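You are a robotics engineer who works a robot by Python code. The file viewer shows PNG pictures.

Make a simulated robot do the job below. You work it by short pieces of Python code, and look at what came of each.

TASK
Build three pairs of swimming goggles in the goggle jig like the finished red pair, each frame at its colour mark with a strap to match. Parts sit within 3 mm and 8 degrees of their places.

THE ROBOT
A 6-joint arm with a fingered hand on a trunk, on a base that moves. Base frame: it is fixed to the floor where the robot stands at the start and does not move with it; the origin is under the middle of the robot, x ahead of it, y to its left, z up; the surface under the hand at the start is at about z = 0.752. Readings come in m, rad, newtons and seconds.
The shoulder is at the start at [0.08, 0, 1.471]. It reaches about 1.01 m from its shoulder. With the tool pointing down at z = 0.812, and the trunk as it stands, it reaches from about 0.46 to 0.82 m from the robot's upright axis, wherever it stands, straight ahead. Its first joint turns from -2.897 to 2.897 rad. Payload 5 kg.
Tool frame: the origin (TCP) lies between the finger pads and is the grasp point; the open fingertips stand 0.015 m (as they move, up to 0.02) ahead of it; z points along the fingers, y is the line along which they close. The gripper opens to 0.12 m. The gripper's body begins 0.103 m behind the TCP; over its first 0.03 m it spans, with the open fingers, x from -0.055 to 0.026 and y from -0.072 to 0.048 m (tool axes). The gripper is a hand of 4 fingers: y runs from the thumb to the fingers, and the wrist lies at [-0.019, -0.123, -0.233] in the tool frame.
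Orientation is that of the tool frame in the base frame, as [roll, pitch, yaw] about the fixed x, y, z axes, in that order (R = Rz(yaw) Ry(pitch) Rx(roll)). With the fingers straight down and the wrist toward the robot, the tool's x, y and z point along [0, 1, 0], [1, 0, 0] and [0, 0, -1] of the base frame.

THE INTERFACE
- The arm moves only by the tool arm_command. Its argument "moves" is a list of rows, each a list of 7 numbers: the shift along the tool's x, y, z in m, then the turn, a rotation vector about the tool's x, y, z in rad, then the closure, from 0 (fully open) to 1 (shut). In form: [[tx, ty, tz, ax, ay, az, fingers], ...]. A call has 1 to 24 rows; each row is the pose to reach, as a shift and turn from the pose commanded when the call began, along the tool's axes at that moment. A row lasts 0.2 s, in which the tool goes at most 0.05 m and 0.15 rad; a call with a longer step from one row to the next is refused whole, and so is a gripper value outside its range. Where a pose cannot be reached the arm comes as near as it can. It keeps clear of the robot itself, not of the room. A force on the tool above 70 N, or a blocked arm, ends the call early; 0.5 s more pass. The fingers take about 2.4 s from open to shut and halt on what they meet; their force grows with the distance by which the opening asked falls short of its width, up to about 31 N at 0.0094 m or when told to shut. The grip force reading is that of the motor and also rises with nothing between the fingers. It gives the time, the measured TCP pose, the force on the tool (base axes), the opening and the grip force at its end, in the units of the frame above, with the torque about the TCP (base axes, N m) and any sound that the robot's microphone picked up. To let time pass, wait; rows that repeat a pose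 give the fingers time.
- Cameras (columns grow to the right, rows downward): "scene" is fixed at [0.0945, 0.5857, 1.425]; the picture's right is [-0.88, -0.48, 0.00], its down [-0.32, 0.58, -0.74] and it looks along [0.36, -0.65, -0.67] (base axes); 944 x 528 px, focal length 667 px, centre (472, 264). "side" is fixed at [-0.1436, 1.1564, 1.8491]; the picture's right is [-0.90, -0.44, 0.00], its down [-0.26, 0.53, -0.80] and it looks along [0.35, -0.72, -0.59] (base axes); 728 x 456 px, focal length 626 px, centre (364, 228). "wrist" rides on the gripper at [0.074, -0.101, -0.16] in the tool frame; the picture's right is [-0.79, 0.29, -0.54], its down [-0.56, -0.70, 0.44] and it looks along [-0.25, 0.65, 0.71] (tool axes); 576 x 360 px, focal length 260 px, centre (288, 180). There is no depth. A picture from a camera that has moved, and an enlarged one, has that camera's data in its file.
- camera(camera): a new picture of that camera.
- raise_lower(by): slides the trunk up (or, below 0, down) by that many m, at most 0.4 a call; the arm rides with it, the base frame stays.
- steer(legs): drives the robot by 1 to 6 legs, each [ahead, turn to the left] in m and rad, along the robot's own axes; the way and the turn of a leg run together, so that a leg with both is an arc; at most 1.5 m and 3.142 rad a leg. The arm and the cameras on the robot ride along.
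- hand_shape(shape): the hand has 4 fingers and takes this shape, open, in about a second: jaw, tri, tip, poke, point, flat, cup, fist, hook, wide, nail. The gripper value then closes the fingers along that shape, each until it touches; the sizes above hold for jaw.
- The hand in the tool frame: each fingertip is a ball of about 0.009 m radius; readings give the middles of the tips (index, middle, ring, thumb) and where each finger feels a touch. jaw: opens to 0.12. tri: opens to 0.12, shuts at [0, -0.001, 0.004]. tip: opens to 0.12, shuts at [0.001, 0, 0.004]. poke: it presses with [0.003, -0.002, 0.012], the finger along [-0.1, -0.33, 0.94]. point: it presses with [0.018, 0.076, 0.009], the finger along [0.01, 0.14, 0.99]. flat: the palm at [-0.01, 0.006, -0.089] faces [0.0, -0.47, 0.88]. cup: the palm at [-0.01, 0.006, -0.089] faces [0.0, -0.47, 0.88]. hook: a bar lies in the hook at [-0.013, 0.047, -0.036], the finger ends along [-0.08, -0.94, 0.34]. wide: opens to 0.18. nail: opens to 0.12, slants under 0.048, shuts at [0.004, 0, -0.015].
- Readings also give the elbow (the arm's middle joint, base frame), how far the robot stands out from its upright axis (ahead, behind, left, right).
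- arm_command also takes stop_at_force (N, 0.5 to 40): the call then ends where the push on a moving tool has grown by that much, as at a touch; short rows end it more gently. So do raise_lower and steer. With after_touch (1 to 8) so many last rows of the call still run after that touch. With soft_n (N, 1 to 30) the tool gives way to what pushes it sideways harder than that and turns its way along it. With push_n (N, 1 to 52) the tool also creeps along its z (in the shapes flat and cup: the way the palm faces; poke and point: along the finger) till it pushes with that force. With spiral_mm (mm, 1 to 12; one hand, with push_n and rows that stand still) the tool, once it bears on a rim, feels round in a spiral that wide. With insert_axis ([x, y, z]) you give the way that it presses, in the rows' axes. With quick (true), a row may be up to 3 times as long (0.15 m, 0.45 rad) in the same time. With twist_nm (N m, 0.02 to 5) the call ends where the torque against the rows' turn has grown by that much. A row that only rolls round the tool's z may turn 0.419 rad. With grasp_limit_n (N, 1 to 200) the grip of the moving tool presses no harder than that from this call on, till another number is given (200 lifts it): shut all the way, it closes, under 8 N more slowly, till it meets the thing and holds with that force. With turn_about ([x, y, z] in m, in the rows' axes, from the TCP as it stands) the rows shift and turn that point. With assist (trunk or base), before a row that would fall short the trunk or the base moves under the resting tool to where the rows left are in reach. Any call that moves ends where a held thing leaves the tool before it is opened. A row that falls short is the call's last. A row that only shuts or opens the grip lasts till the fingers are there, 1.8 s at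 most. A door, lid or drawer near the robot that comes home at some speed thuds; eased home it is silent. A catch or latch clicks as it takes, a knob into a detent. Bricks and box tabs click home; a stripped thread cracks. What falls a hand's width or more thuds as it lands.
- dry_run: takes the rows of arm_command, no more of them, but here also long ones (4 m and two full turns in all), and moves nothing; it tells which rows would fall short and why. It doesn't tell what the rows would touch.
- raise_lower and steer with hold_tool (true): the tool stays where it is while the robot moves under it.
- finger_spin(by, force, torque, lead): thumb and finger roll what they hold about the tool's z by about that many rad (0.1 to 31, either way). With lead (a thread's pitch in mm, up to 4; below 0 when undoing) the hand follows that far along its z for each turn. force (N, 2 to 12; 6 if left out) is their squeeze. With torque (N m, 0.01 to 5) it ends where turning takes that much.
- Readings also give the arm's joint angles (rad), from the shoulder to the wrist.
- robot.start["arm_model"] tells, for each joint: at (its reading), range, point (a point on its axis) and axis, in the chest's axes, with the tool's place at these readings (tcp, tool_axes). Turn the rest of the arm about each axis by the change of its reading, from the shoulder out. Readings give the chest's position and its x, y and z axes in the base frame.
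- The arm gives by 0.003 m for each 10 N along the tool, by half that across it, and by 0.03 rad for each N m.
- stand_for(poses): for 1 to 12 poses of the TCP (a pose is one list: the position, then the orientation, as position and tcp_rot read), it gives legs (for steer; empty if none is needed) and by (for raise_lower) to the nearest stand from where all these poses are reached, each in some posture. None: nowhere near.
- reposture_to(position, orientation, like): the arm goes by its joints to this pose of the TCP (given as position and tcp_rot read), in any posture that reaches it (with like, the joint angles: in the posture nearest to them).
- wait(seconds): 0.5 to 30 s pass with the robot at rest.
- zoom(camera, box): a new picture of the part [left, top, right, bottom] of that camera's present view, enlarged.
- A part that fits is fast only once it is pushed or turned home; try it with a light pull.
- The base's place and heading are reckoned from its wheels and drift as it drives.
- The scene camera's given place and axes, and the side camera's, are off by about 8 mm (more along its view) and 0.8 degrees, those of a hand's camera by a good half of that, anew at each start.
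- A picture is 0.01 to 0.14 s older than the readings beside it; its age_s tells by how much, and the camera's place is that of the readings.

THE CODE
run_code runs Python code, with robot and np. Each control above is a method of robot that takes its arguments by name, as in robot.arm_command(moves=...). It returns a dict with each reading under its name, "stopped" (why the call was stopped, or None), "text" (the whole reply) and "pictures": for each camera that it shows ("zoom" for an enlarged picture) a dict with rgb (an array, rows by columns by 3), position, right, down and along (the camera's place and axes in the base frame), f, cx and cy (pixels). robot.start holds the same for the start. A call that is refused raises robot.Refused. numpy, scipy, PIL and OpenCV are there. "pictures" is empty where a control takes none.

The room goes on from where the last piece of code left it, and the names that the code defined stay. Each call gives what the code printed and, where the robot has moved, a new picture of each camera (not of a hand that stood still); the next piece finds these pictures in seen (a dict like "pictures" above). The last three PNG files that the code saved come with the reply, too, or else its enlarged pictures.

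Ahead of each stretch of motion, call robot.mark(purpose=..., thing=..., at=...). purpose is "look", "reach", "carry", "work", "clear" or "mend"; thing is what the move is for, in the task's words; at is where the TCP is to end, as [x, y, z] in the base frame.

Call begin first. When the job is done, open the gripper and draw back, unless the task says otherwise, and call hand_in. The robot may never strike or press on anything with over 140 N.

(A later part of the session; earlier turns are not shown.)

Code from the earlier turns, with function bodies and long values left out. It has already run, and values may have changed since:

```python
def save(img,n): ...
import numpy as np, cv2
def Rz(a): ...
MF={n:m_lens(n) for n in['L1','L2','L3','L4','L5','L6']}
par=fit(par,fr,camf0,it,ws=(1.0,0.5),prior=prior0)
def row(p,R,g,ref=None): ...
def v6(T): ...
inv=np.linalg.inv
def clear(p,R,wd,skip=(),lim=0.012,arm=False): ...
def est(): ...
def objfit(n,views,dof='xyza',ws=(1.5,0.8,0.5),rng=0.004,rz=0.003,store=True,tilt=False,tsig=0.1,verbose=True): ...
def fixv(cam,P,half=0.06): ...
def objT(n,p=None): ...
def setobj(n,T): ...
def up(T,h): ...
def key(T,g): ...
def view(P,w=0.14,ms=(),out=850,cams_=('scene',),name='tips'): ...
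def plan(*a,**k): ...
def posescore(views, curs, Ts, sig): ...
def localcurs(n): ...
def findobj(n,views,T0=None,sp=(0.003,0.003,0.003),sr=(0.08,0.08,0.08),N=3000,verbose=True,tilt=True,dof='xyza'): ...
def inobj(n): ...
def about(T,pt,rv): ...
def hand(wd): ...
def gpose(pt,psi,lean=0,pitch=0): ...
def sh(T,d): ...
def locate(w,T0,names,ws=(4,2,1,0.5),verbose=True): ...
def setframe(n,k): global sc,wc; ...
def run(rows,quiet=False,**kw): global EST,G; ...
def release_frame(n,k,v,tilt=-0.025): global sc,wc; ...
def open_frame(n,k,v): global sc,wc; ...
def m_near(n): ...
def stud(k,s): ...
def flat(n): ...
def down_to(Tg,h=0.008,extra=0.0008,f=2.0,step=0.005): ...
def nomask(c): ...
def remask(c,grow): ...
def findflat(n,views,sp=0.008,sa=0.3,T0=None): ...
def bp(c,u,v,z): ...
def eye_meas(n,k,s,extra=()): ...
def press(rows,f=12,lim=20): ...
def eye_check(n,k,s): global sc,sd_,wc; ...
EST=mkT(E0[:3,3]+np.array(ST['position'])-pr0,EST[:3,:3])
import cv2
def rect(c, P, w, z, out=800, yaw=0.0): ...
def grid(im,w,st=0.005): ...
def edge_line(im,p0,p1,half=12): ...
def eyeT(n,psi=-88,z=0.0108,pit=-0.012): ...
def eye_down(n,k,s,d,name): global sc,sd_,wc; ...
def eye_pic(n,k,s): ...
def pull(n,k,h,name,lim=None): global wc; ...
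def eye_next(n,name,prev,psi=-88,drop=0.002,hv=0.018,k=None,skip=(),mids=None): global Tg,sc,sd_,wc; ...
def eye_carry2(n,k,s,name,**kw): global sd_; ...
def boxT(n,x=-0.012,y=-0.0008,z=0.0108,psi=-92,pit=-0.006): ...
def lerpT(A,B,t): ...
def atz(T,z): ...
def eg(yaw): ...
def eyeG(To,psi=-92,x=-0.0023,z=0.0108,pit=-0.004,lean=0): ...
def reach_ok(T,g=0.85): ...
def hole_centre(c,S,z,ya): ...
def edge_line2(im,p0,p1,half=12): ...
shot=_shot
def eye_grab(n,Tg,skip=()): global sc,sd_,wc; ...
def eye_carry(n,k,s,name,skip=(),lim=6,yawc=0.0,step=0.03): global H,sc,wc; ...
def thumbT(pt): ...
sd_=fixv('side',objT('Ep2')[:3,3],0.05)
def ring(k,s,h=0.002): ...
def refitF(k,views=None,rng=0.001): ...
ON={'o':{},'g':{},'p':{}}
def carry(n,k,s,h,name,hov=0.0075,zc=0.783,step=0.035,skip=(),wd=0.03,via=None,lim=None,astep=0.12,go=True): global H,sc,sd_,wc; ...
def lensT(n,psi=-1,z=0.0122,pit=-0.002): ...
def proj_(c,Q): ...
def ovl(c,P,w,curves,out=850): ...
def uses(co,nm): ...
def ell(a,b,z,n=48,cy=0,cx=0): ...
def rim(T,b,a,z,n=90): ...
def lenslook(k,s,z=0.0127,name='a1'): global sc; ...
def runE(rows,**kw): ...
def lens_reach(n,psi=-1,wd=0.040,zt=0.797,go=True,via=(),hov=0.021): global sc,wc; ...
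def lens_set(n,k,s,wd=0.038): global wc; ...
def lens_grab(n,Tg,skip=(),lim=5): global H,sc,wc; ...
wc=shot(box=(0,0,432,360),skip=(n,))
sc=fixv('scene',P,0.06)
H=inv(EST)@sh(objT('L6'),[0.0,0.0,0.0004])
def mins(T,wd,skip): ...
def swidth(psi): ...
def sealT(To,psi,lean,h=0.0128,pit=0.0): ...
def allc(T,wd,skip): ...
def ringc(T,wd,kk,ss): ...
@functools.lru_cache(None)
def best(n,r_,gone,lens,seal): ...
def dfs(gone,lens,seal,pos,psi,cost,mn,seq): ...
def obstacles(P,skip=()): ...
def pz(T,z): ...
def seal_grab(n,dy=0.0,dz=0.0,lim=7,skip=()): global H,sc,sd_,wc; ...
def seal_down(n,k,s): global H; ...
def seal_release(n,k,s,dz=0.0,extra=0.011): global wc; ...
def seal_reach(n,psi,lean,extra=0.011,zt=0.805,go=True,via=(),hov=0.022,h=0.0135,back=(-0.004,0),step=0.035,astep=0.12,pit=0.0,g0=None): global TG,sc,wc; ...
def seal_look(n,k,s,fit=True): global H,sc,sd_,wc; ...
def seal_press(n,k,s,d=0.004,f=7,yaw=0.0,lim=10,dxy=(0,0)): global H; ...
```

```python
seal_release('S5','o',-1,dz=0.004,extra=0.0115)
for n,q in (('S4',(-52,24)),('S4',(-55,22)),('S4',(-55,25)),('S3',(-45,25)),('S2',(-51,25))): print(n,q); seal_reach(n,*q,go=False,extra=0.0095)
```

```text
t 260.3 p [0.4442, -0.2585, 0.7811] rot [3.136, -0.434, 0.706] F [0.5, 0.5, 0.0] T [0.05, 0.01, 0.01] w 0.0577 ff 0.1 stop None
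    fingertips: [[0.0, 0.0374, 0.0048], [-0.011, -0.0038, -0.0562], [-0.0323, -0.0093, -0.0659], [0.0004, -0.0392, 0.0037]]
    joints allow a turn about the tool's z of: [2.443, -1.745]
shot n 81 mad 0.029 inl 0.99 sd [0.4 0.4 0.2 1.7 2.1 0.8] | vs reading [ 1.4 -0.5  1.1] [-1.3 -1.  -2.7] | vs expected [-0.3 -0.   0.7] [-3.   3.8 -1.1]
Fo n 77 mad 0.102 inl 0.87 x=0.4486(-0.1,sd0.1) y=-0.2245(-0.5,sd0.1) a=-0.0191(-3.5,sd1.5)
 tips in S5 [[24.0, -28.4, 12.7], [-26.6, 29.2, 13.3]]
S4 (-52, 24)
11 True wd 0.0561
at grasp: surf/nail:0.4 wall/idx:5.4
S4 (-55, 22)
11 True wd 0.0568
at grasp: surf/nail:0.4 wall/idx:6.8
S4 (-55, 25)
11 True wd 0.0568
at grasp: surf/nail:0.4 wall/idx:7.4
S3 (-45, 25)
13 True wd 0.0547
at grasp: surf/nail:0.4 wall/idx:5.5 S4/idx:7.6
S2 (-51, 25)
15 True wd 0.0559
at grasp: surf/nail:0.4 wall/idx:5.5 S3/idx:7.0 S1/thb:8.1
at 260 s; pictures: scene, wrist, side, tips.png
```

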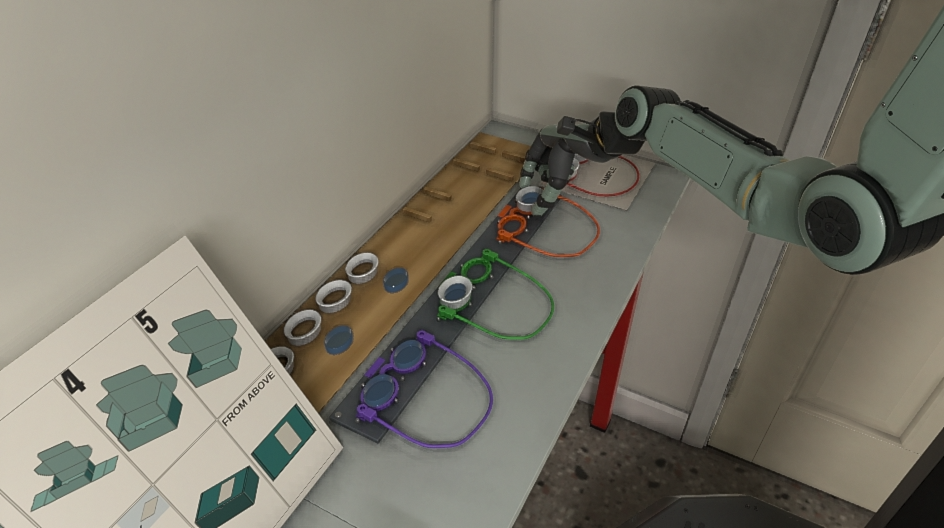

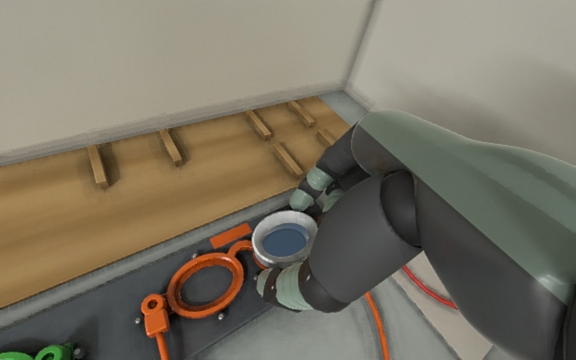

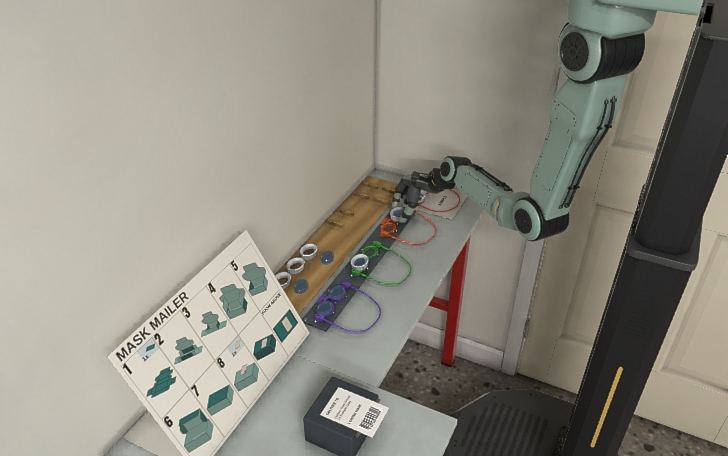

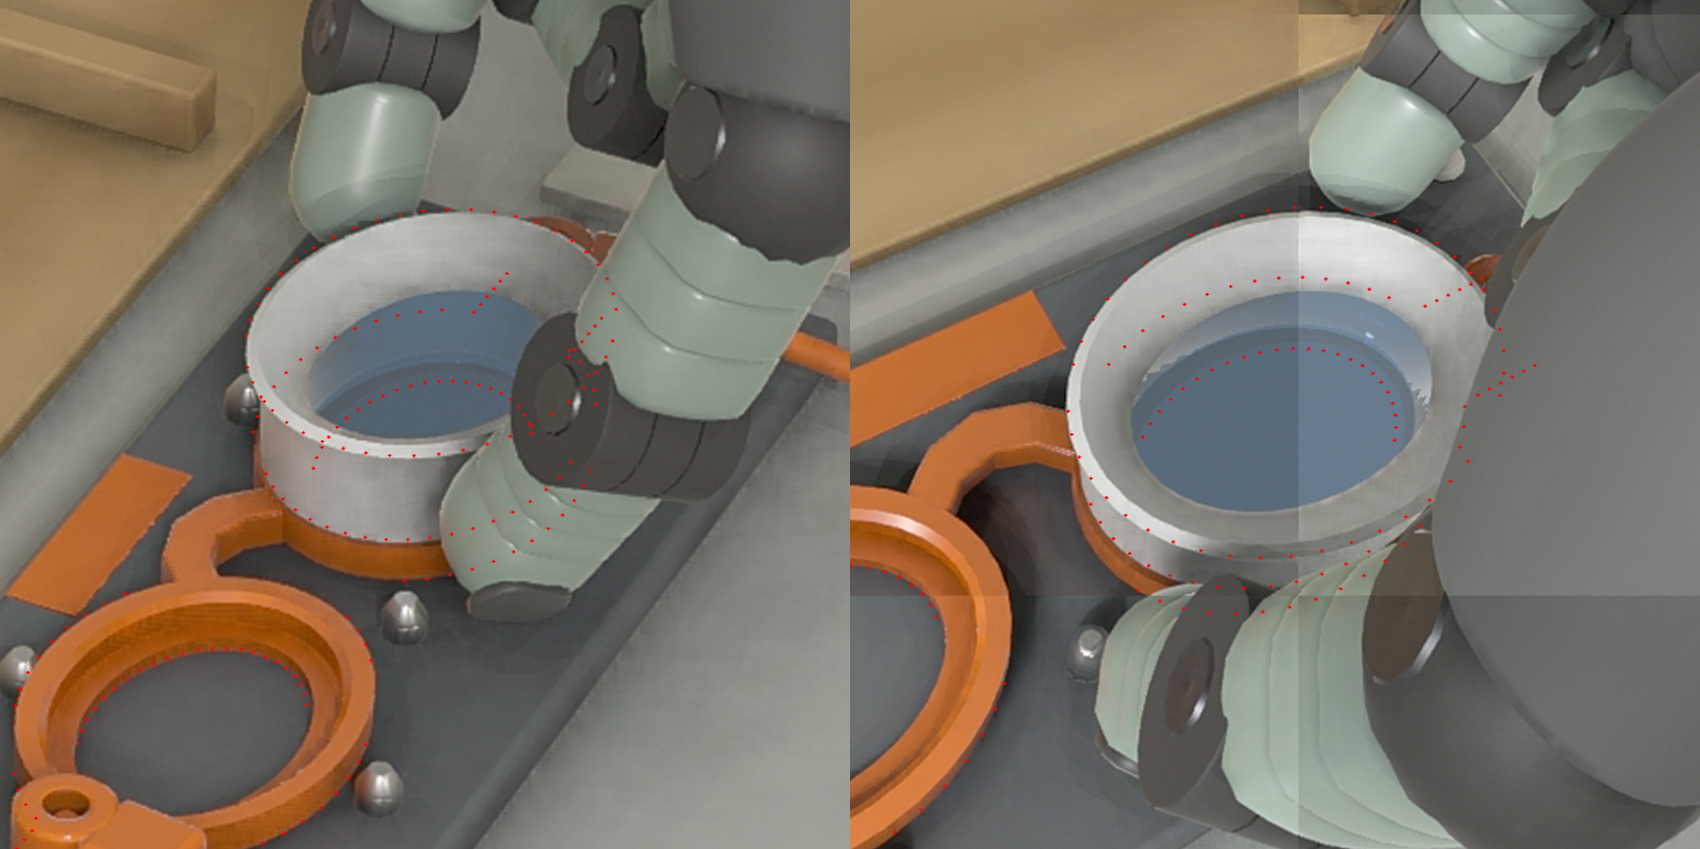

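```python
seal_reach('S2',-52,26,extra=0.0098,step=0.04)
```

```text
13 True wd 0.0564
at grasp: surf/nail:0.4 S3/idx:6.2 wall/idx:6.2 S1/thb:7.4
t 263.3 p [0.5925, 0.148, 0.7933] rot [3.139, -0.448, 0.722] F [0.4, -0.3, 0.4] T [0.0, -0.02, -0.01] w 0.0566 ff 0.0 stop None
    fingertips: [[0.0001, 0.0367, 0.0046], [-0.0123, -0.0045, -0.0562], [-0.0323, -0.0093, -0.0659], [0.0004, -0.0392, 0.0037]]
    joints allow a turn about the tool's z of: [1.396, -0.698]
shot n 74 mad 0.024 inl 0.99 sd [0.3 0.3 0.2 1.4 1.3 0.4] | vs reading [0.6 0.1 1.1] [ 1.5 -0.  -1.2] | vs expected [-1.1  2.2  0.2] [-4.   2.8  2.3]
S2 n 60 mad 0.021 inl 1.00 x=0.5999(+0.0,sd0.0) y=0.1474(-0.0,sd0.0) a=0.0555(+1.3,sd5.8)
 tips in S2 [[17.5, -26.5, 35.0], [-29.4, 33.2, 35.8]]
at 263 s; pictures: scene, wrist, side, tips.png
```

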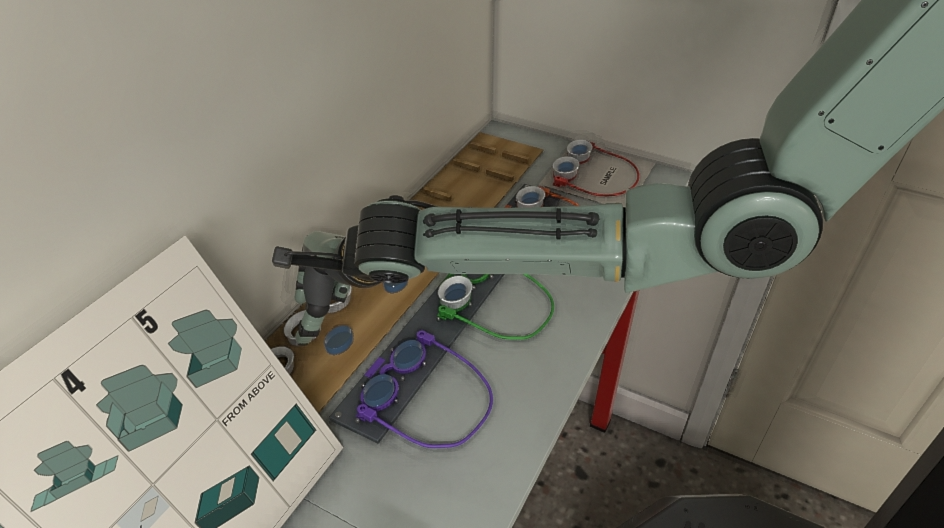

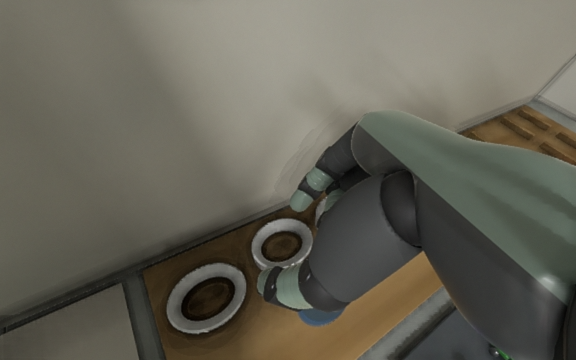

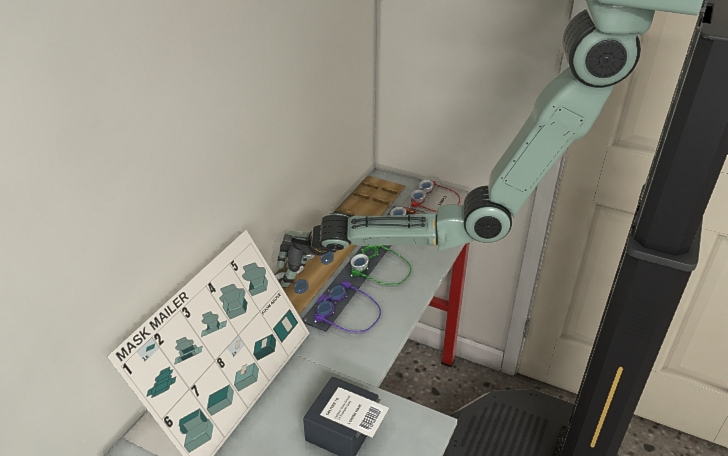

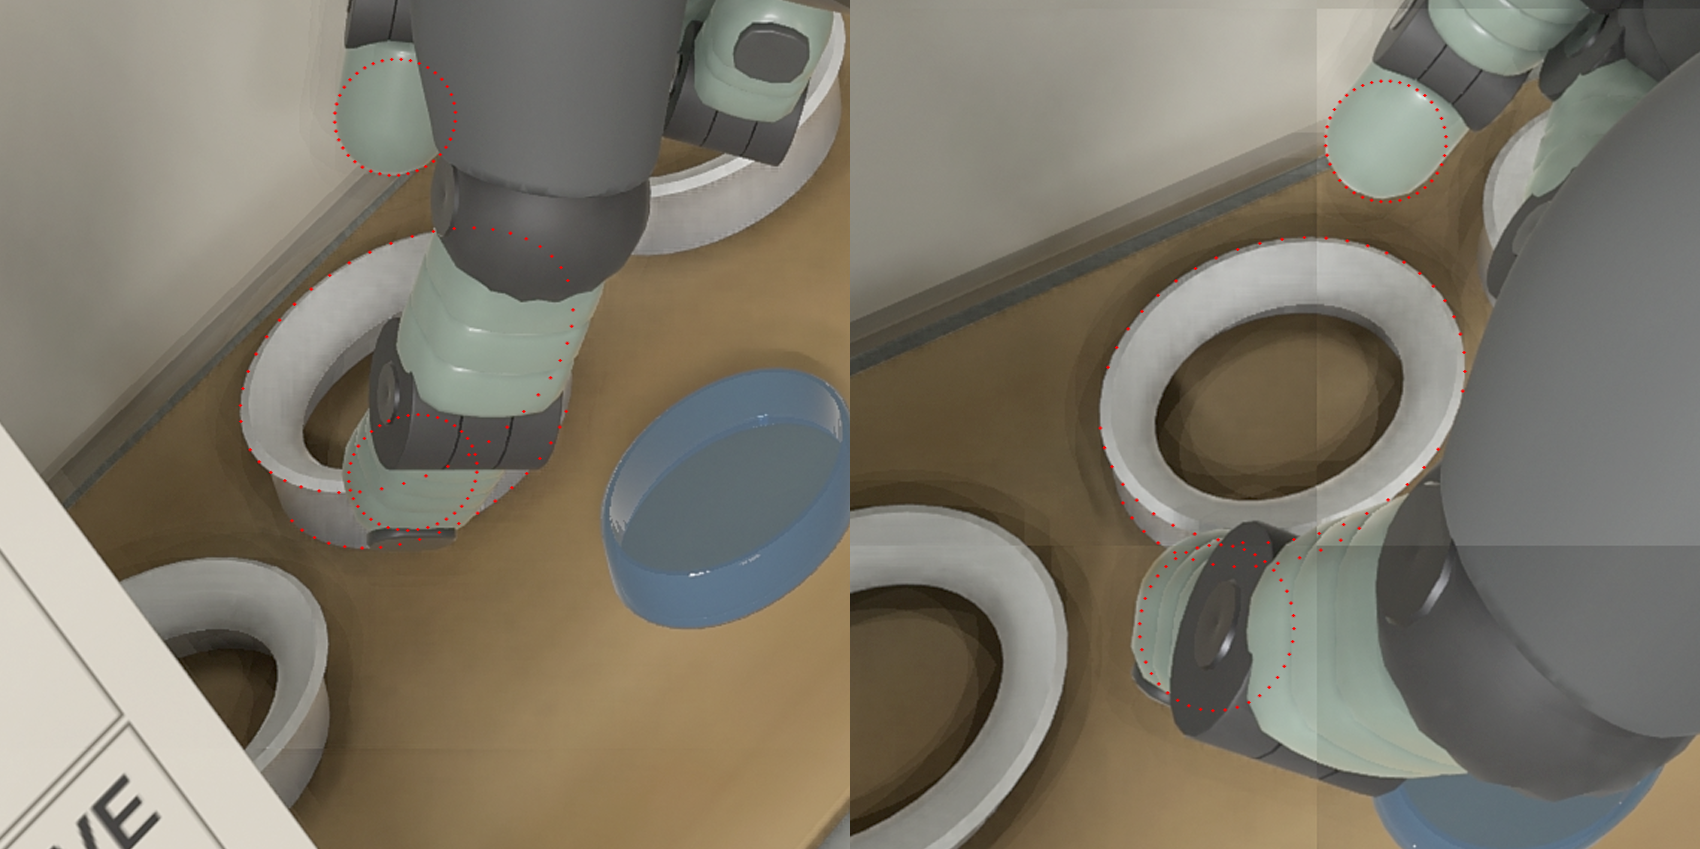

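```python
seal_grab('S2',dy=0.001,dz=-0.0002)
```

```text
t 264.8 p [0.5977, 0.1448, 0.7707] rot [3.137, -0.458, 0.722] F [0.2, 0.4, 0.3] T [0.01, 0.0, -0.01] w 0.0566 ff 0.0 stop None
    fingertips: [[0.0001, 0.0367, 0.0046], [-0.0123, -0.0045, -0.0562], [-0.0323, -0.0093, -0.0659], [0.0004, -0.0392, 0.0037]]
    joints allow a turn about the tool's z of: [1.222, -0.524]
t 265.9 p [0.5974, 0.1446, 0.7704] rot [3.137, -0.458, 0.722] F [-0.5, -0.5, 0.5] T [-0.02, -0.01, -0.01] w 0.0460 ff 6.7 stop None
    mean force: [0.05, -0.07, 0.34]
    fingertips: [[0.0013, 0.03, 0.0038], [-0.0107, -0.004, -0.0576], [-0.0334, -0.0082, -0.0681], [0.0009, -0.0329, 0.0037]]
    touch: [[-0.0022, 0.0234, 0.0027], -, -, [0.003, -0.0255, 0.0054]]
    joints allow a turn about the tool's z of: [1.222, -0.524]
shot n 62 mad 0.030 inl 0.98 sd [0.4 0.4 0.2 2.  2.  0.7] | vs reading [0.3 0.3 1.7] [ 0.6 -0.3  0.2] | vs expected [-0.9 -0.   0.4] [ 0.3 -6.1  1.5]
S2 n 49 mad 0.045 inl 0.98 pos [0.6001 0.1468 0.7551] yaw 0.051 tilt -0.006 0.014 | moved [ 0.1 -0.6 -0.3] sd [ 0.1  0.1  0.2 17.7  3.3 11.7]
 tips in S2 [[18.2, -23.6, 14.5], [-21.1, 25.5, 13.9]] touch [ 11.3 -20.7  13.8] touch [-14.5  21.3  13.4]
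at 266 s; pictures: scene, wrist, side, tips.png
```

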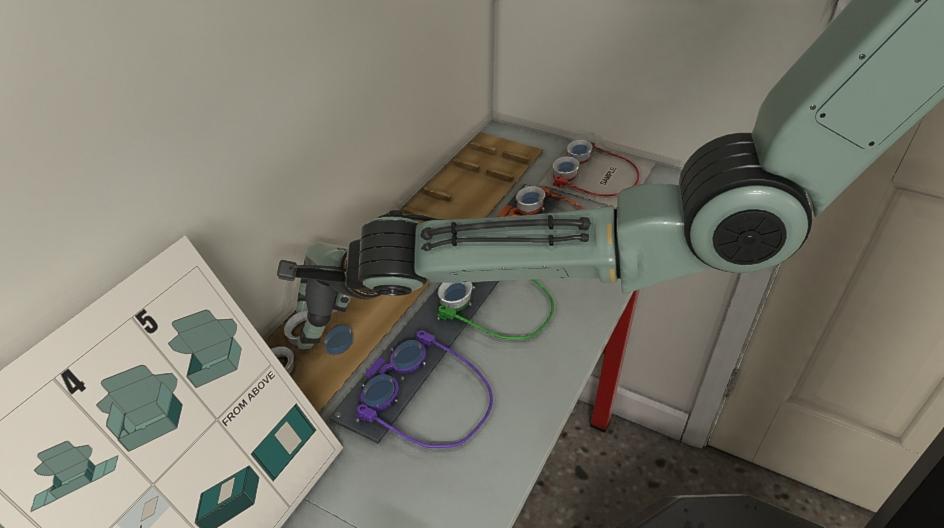

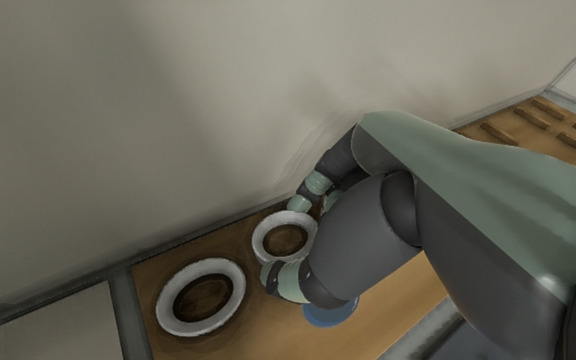

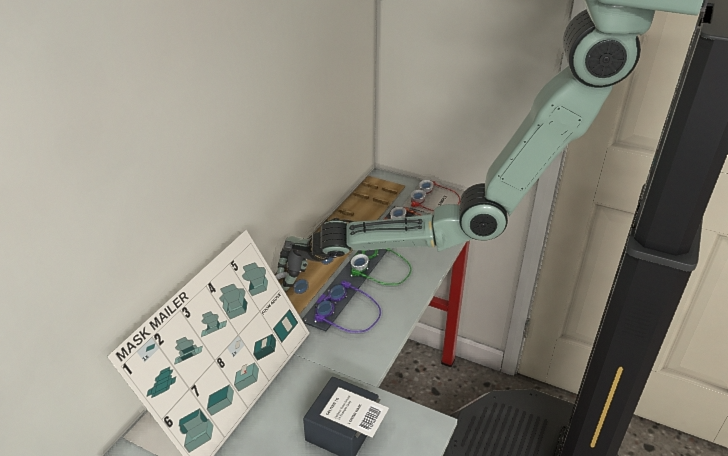

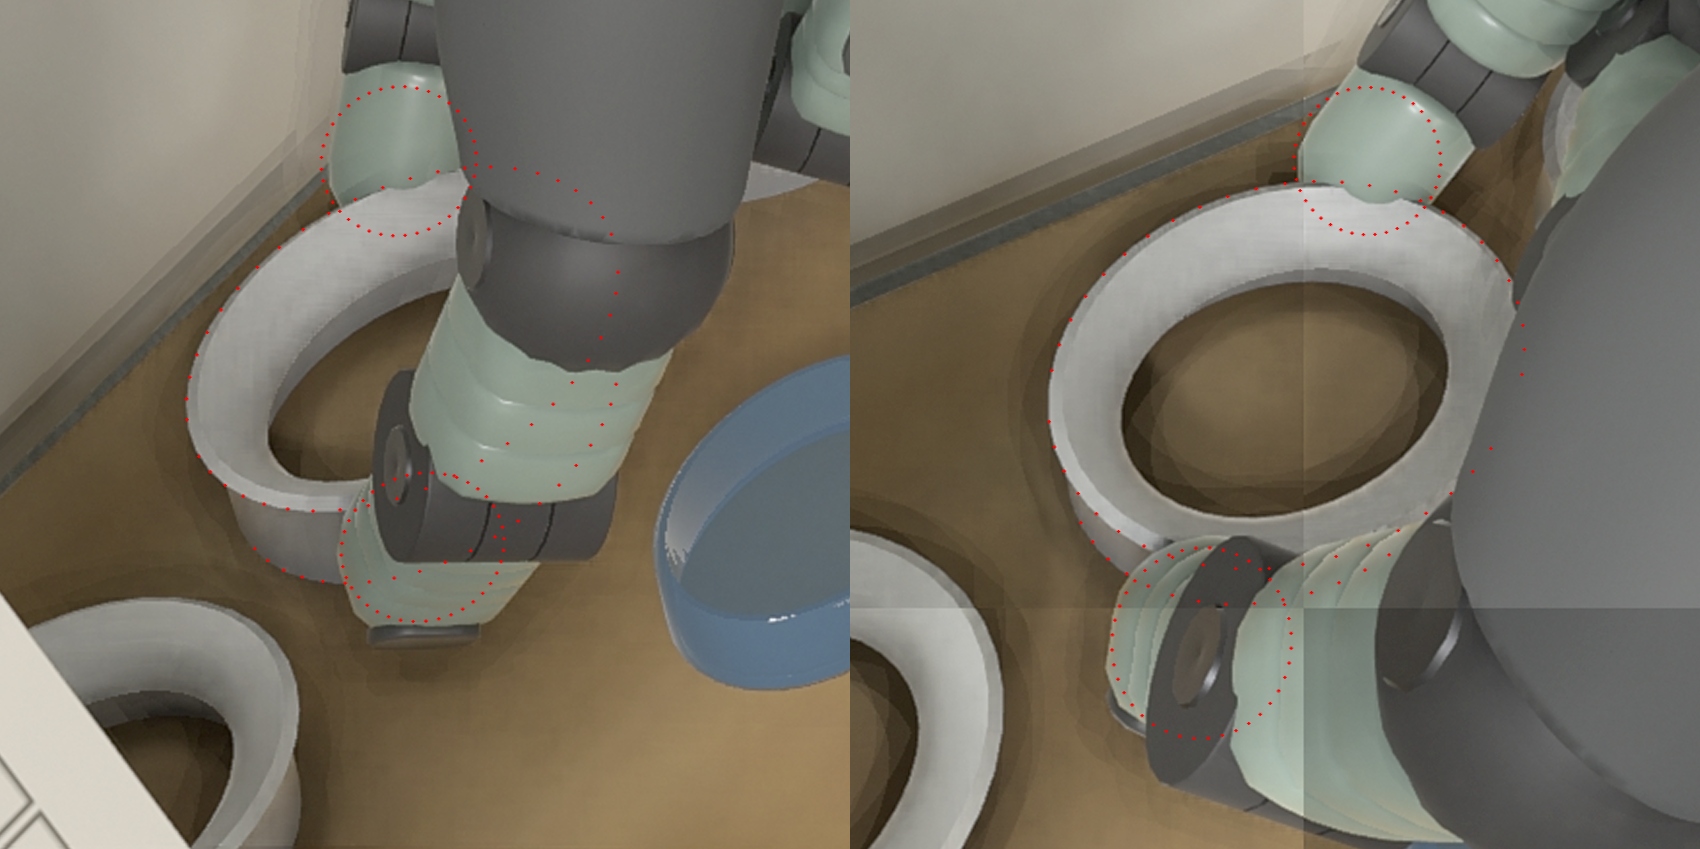

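```python
par['S2rx']=par['S2ry']=0.; par['S2z']=0.7553; H=inv(EST)@objT('S2'); refitF('p')
r=carry('S2','p',-1,0.0057,'seal',hov=0.011,zc=0.786,wd=0.045,skip=('L3',),step=0.03)
```

```text
Fp n 52 mad 0.073 inl 0.96 x=0.4467(-0.1,sd0.0) y=0.1559(+0.0,sd0.1) a=0.0070(+1.7,sd0.8)
8 True
t 268.2 p [0.442, 0.1213, 0.7916] rot [3.14, -0.458, 0.682] F [0.3, -0.1, -0.9] T [-0.01, -0.04, 0.0] w 0.0447 ff 7.2 stop None
    fingertips: [[0.0006, 0.0302, 0.0039], [-0.0117, -0.0031, -0.0709], [-0.0329, -0.0053, -0.0782], [0.0006, -0.0321, 0.0044]]
    touch: [[-0.0023, 0.0244, 0.0033], -, -, [0.0028, -0.0249, 0.0052]]
    joints allow a turn about the tool's z of: [1.92, -0.698]
shot n 390 mad 0.046 inl 0.98 sd [0.1 0.1 0.1 0.3 0.4 0.2] | vs reading [1.4 0.  1.9] [ 1.4 -2.4 -1. ] | vs expected [-1.1  0.2  0.1] [ 2.9 -0.4  4.2]
pred [-1.1  0.2 11.1]
S2 n 69 mad 0.067 inl 0.97 pos [0.4458 0.1233 0.7772] yaw -0.053 tilt -0.003 -0.007 | moved [-0.1  0.2  0.6] sd [ 0.1  0.1  0.1 17.8  2.3  9.4]
rel [-1.1690e+00  4.4100e-01  1.1663e+01 -3.0000e-03 -7.0000e-03 -6.0000e-02]
 tips in S2 [[19.7, -23.1, 12.9], [-21.8, 23.3, 12.8]] touch [ 13.7 -20.7  12.2] touch [-15.3  19.5  13. ]
at 268 s; pictures: scene, wrist, side, tips.png
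```

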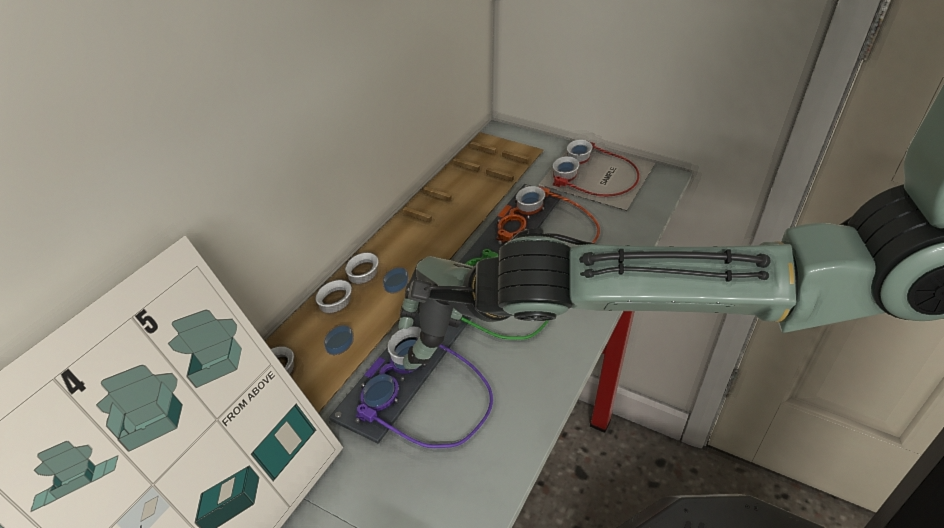

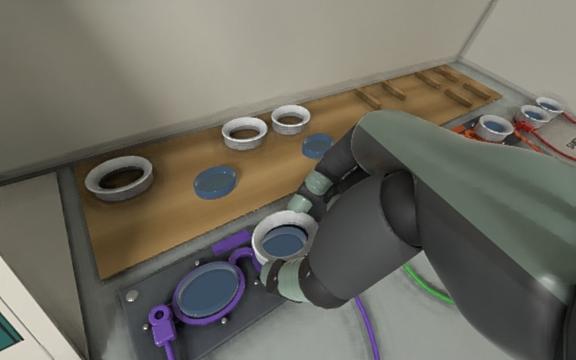

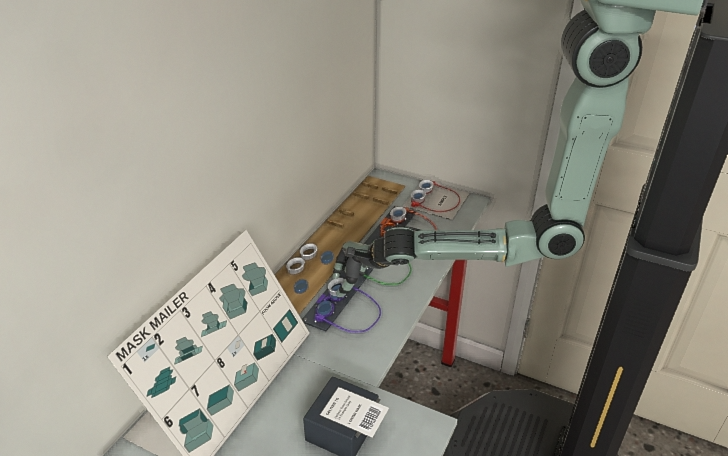

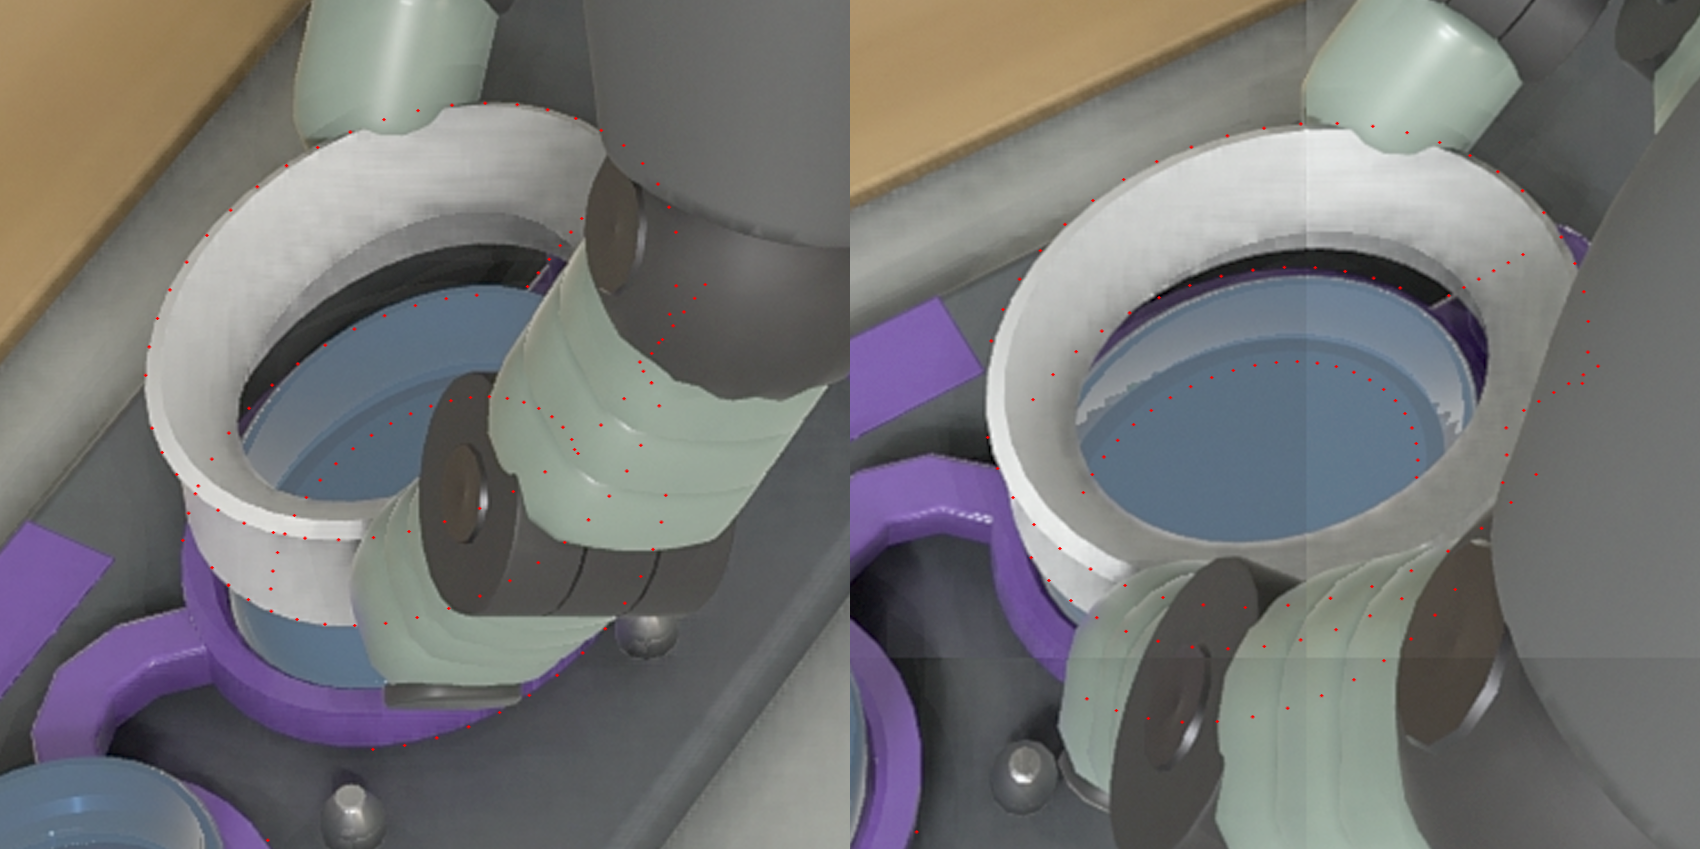

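```python
for n,k,s in (('S5','o',-1),('S6','g',1)):
    P=objT(n)[:3,3]; vs=[fixv('scene',P,0.05),fixv('side',P,0.05)] if n=='S5' else []
    if vs:
        refitF(k); p=objfit(n,vs,rng=0.001,rz=0.001,ws=(0.8,0.5),store=False); v=v6(inv(ring(k,s,0))@objT(n,p)); print(n,np.round(v[:3]*1000,2),np.round(np.degrees(v[3:]),1))
# throat ellipse from the wrist view
def throat(c,T,z,b0=0.0152,a0=0.0212):
    im=rect(c,T[:3,3],0.06,T[2,3]+z,out=600,yaw=0.); return im
T=objT('S2'); ims=[]
for c in (wc,sc):
    for z,(b,a) in ((0.0149,(0.0225,0.0285)),):
        im=rect(c,T[:3,3],0.07,T[2,3]+z,out=840).copy()
        for yaw,col in ((0.007,(0,255,0)),(-0.053,(255,0,0))):
            t=np.linspace(0,2*np.pi,120); Q=np.stack([b*np.cos(t),a*np.sin(t),0*t],1)@Rz(yaw).T
            for q in Q: cv2.circle(im,(int(round(419.5-q[1]/0.07*840)),int(round(419.5-q[0]/0.07*840))),1,col,-1)
        ims.append(im)
save(np.hstack(ims),'a1')
```

```text
Fo n 39 mad 0.059 inl 0.97 x=0.4485(-0.1,sd0.0) y=-0.2243(+0.2,sd0.1) a=-0.0218(-2.7,sd1.2)
S5 n 128 mad 0.025 inl 0.99 x=0.4465(-1.2,sd0.3) y=-0.2550(+2.3,sd0.6) z=0.7669(+1.5,sd0.5) a=-0.0586(-36.8,sd4.6)
S5 [-1.27  2.25  7.18] [ 0.   0.  -2.1]
at 268 s; pictures: a1.png
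```

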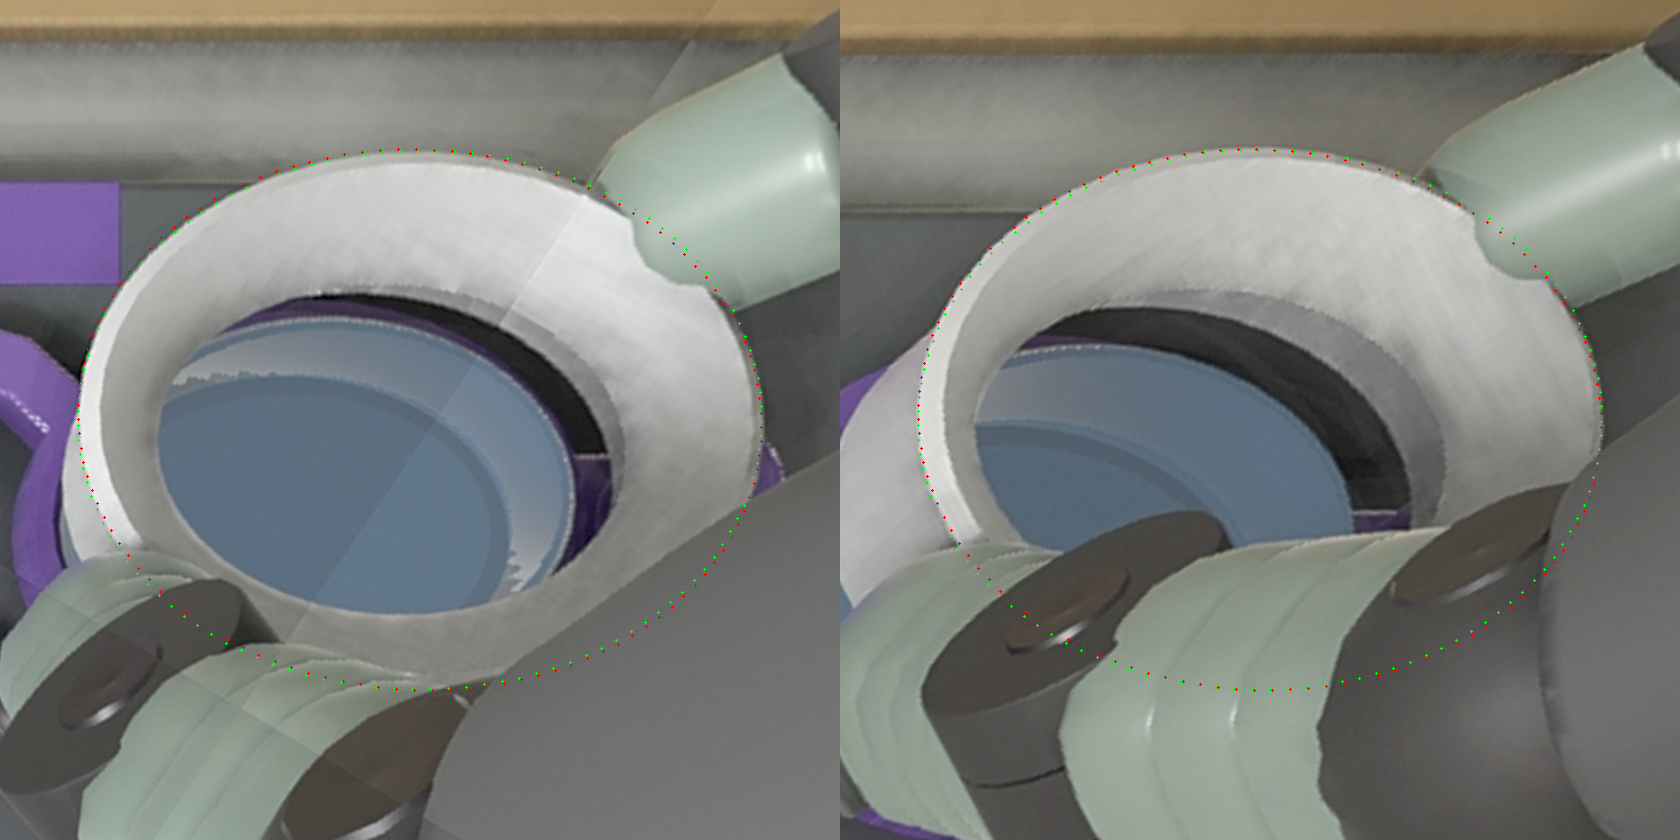

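```python
def seal_down(n,k,s,over=0.0035,f=7.0,lim=9):
    global H
    H=inv(EST)@objT(n); Tt=ring(k,s,0.0057)@inv(H)
    robot.mark(purpose='work',thing='seal',at=[float(v) for v in Tt[:3,3]])
    rows=plan([key(up(Tt,0.0085),1.0),key(up(Tt,-over),1.0)],step=0.004,astep=0.04,rnd=0.0008)
    r=runE(rows,stop_at_force=f,grasp_limit_n=lim)
    setobj(n,EST@H); return seal_look(n,k,s)
par['S2a']=-0.043
v=seal_down('S2','p',-1)
```

```text
t 269.6 p [0.446, 0.1212, 0.7802] rot [-3.137, -0.461, 0.723] F [-0.9, 0.6, 5.3] T [0.01, -0.03, 0.04] w 0.0422 ff 8.6 stop None
    fingertips: [[0.0005, 0.0293, 0.0049], [-0.0117, -0.0031, -0.0709], [-0.0329, -0.0053, -0.0782], [0.0, -0.0327, 0.0028]]
    touch: [[-0.0013, 0.0231, 0.0039], -, -, [0.003, -0.0247, 0.0045]]
    joints allow a turn about the tool's z of: [1.92, -0.524]
    heard: snap
Fp n 35 mad 0.104 inl 0.89 x=0.4479(+1.2,sd0.1) y=0.1554(-0.5,sd0.1) a=0.0121(+5.0,sd2.7)
shot n 366 mad 0.043 inl 0.98 sd [0.1 0.1 0.1 0.3 0.5 0.2] | vs reading [ 0.4 -1.5  0.7] [ 1.9 -0.1 -2.1] | vs expected [-1.  -1.5 -1.2] [ 3.5 -3.2 -7.5]
S2 n 75 mad 0.036 inl 1.00 pos [0.4479 0.1223 0.7651] yaw 0.002 tilt 0.002 0.004 | moved [-1.6 -1.1 -0.7] sd [ 0.1  0.1  0.1 13.7  1.9  8.6]
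in ring mm [-0.37 -0.09  5.27] deg [ 0.1  0.2 -0.6]
 tips in S2 [[19.7, -22.7, 11.5], [-22.2, 22.9, 13.3]] touch [ 14.1 -19.4  11.6] touch [-14.4  19.2  13.1]
at 270 s; pictures: scene, wrist, side, tips.png
```

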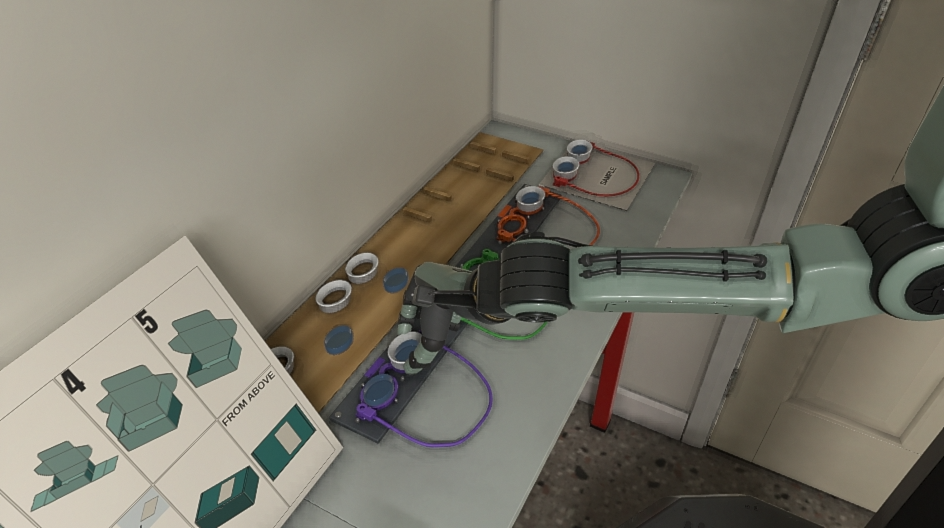

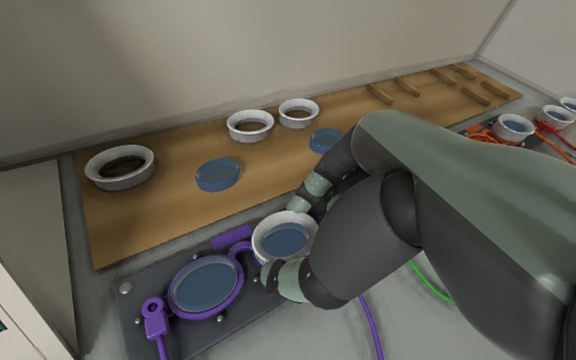

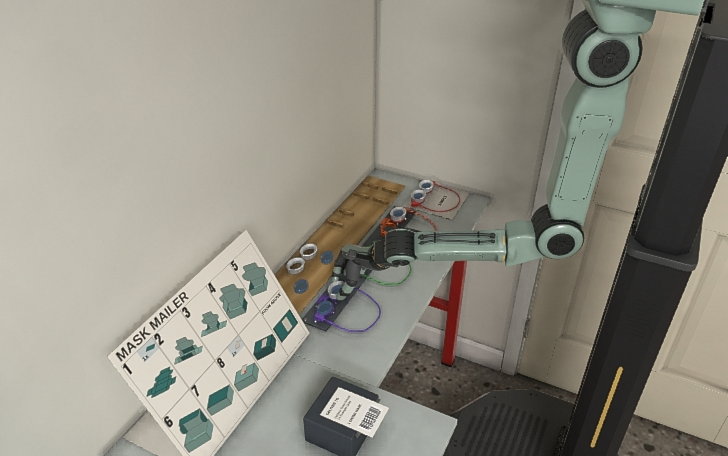

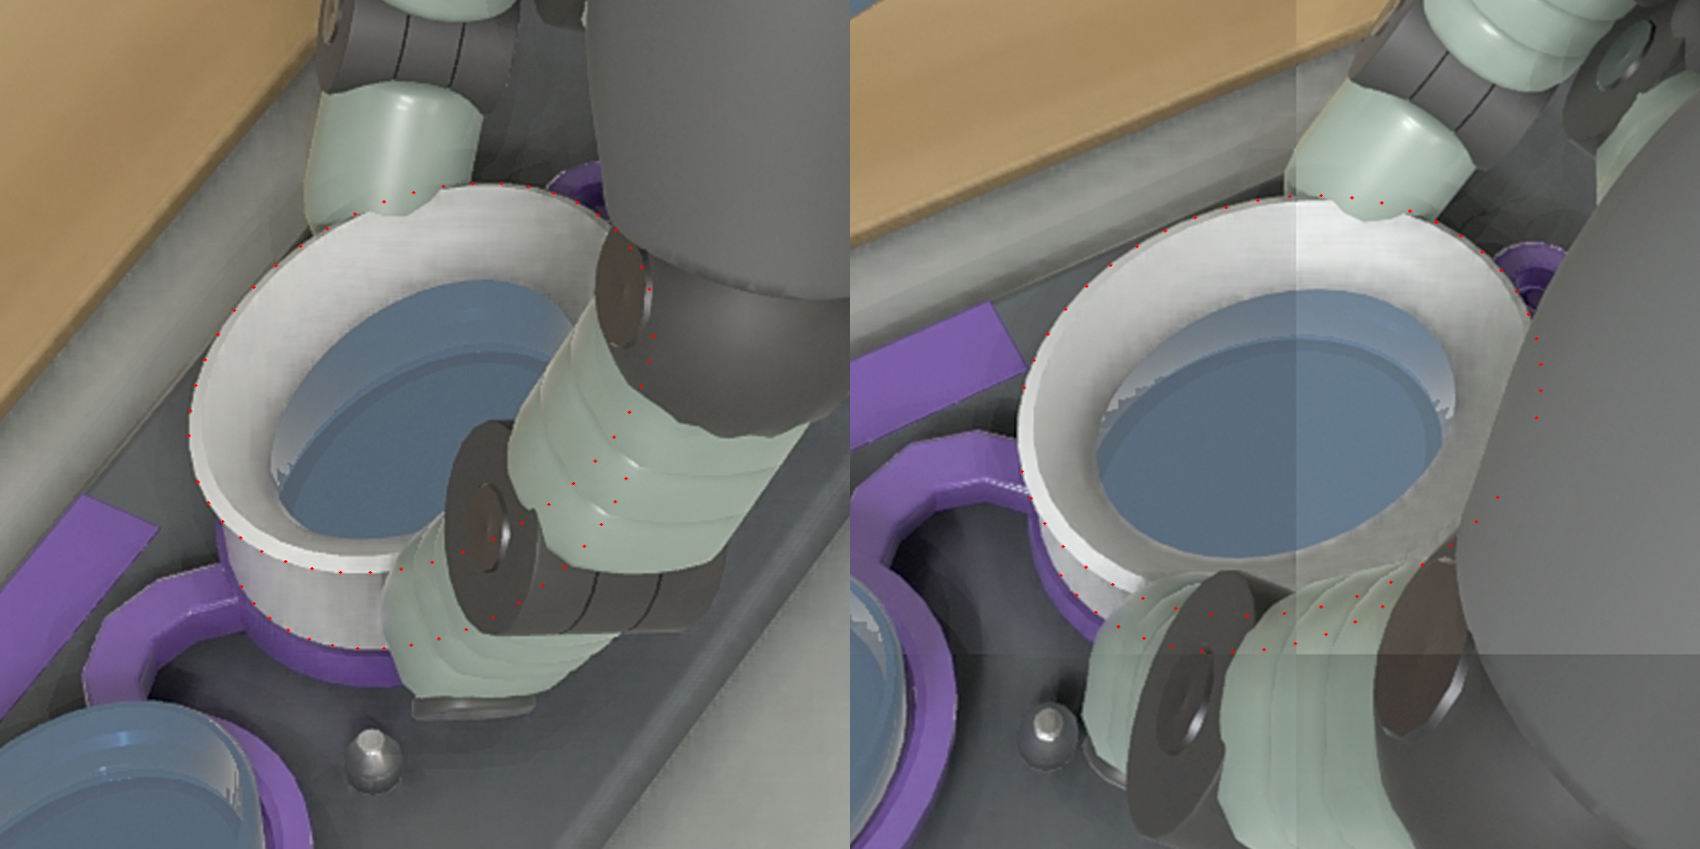

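```python
seal_release('S2','p',-1,dz=0.0026,extra=0.0115)
for q in ((-35,25),(-37,25),(-35,28),(-33,28)):
    print(q); seal_reach('S1',*q,go=False,extra=0.0105)
    Tg=sealT(objT('S1'),*q,0.0135); print('   ',clear(Tg[:3,3],Tg[:3,:3],swidth(q[0])+0.0105,skip=('S1',),lim=0.03))
    Tp=sealT(ring('p',1,0.0057),*q,0.0125); print('    place',clear(Tp[:3,3],Tp[:3,:3],swidth(q[0])+0.0105,skip=('L1',),lim=0.02))
```

```text
t 271.5 p [0.4449, 0.12, 0.7772] rot [-3.134, -0.459, 0.717] F [-0.4, -0.2, -0.3] T [0.04, -0.01, 0.0] w 0.0583 ff 0.0 stop None
    fingertips: [[-0.0011, 0.0378, 0.0053], [-0.0106, -0.0044, -0.0557], [-0.0333, -0.0092, -0.0652], [0.0008, -0.0393, 0.0041]]
    joints allow a turn about the tool's z of: [1.92, -0.524]
shot n 297 mad 0.038 inl 0.99 sd [0.1 0.1 0.2 0.3 0.6 0.2] | vs reading [ 1.5 -0.2  2.9] [ 1.3 -0.2  1.4] | vs expected [1.1 1.2 2.2] [ 0.1  3.2 -1.1]
Fp n 63 mad 0.073 inl 0.95 x=0.4481(+0.2,sd0.1) y=0.1554(+0.0,sd0.0) a=0.0124(+0.4,sd1.9)
 tips in S2 [[23.5, -30.3, 9.1], [-25.8, 28.9, 11.6]]
(-35, 25)
8 True wd 0.0537
at grasp: surf/nail:0.4 wall/idx:6.8
    surf/nail:0.4 wall/idx:6.8 board/nail:23.1 L2/rng:23.8
    place surf/nail:6.1 Fp/idx:7.7 Ep1/thb:8.4 S2/rng:9.1 pins/thb:12.5 L3/rng:17.3
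(-37, 25)
8 True wd 0.0541
at grasp: surf/nail:0.4 wall/idx:8.1
    surf/nail:0.4 wall/idx:8.1 board/nail:22.1 L2/rng:23.0
    place surf/nail:6.1 Fp/idx:7.0 Ep1/thb:7.2 S2/rng:9.1 pins/thb:13.3 L3/rng:17.3
(-35, 28)
8 True wd 0.0537
at grasp: surf/nail:0.4 wall/idx:8.0
    surf/nail:0.4 wall/idx:8.0 L2/rng:20.7 board/nail:22.8
    place surf/nail:6.1 S2/rng:6.2 Fp/thb:7.7 Ep1/thb:8.3 pins/thb:12.5 L3/rng:14.4
(-33, 28)
8 True wd 0.0534
at grasp: surf/nail:0.4 wall/idx:6.6
    surf/nail:0.4 wall/idx:6.6 L2/rng:21.5 board/nail:23.9
    place surf/nail:6.1 S2/rng:6.2 Fp/thb:7.8 Ep1/thb:9.4 pins/thb:11.7 L3/rng:14.4
at 271 s; pictures: scene, wrist, side, tips.png
```

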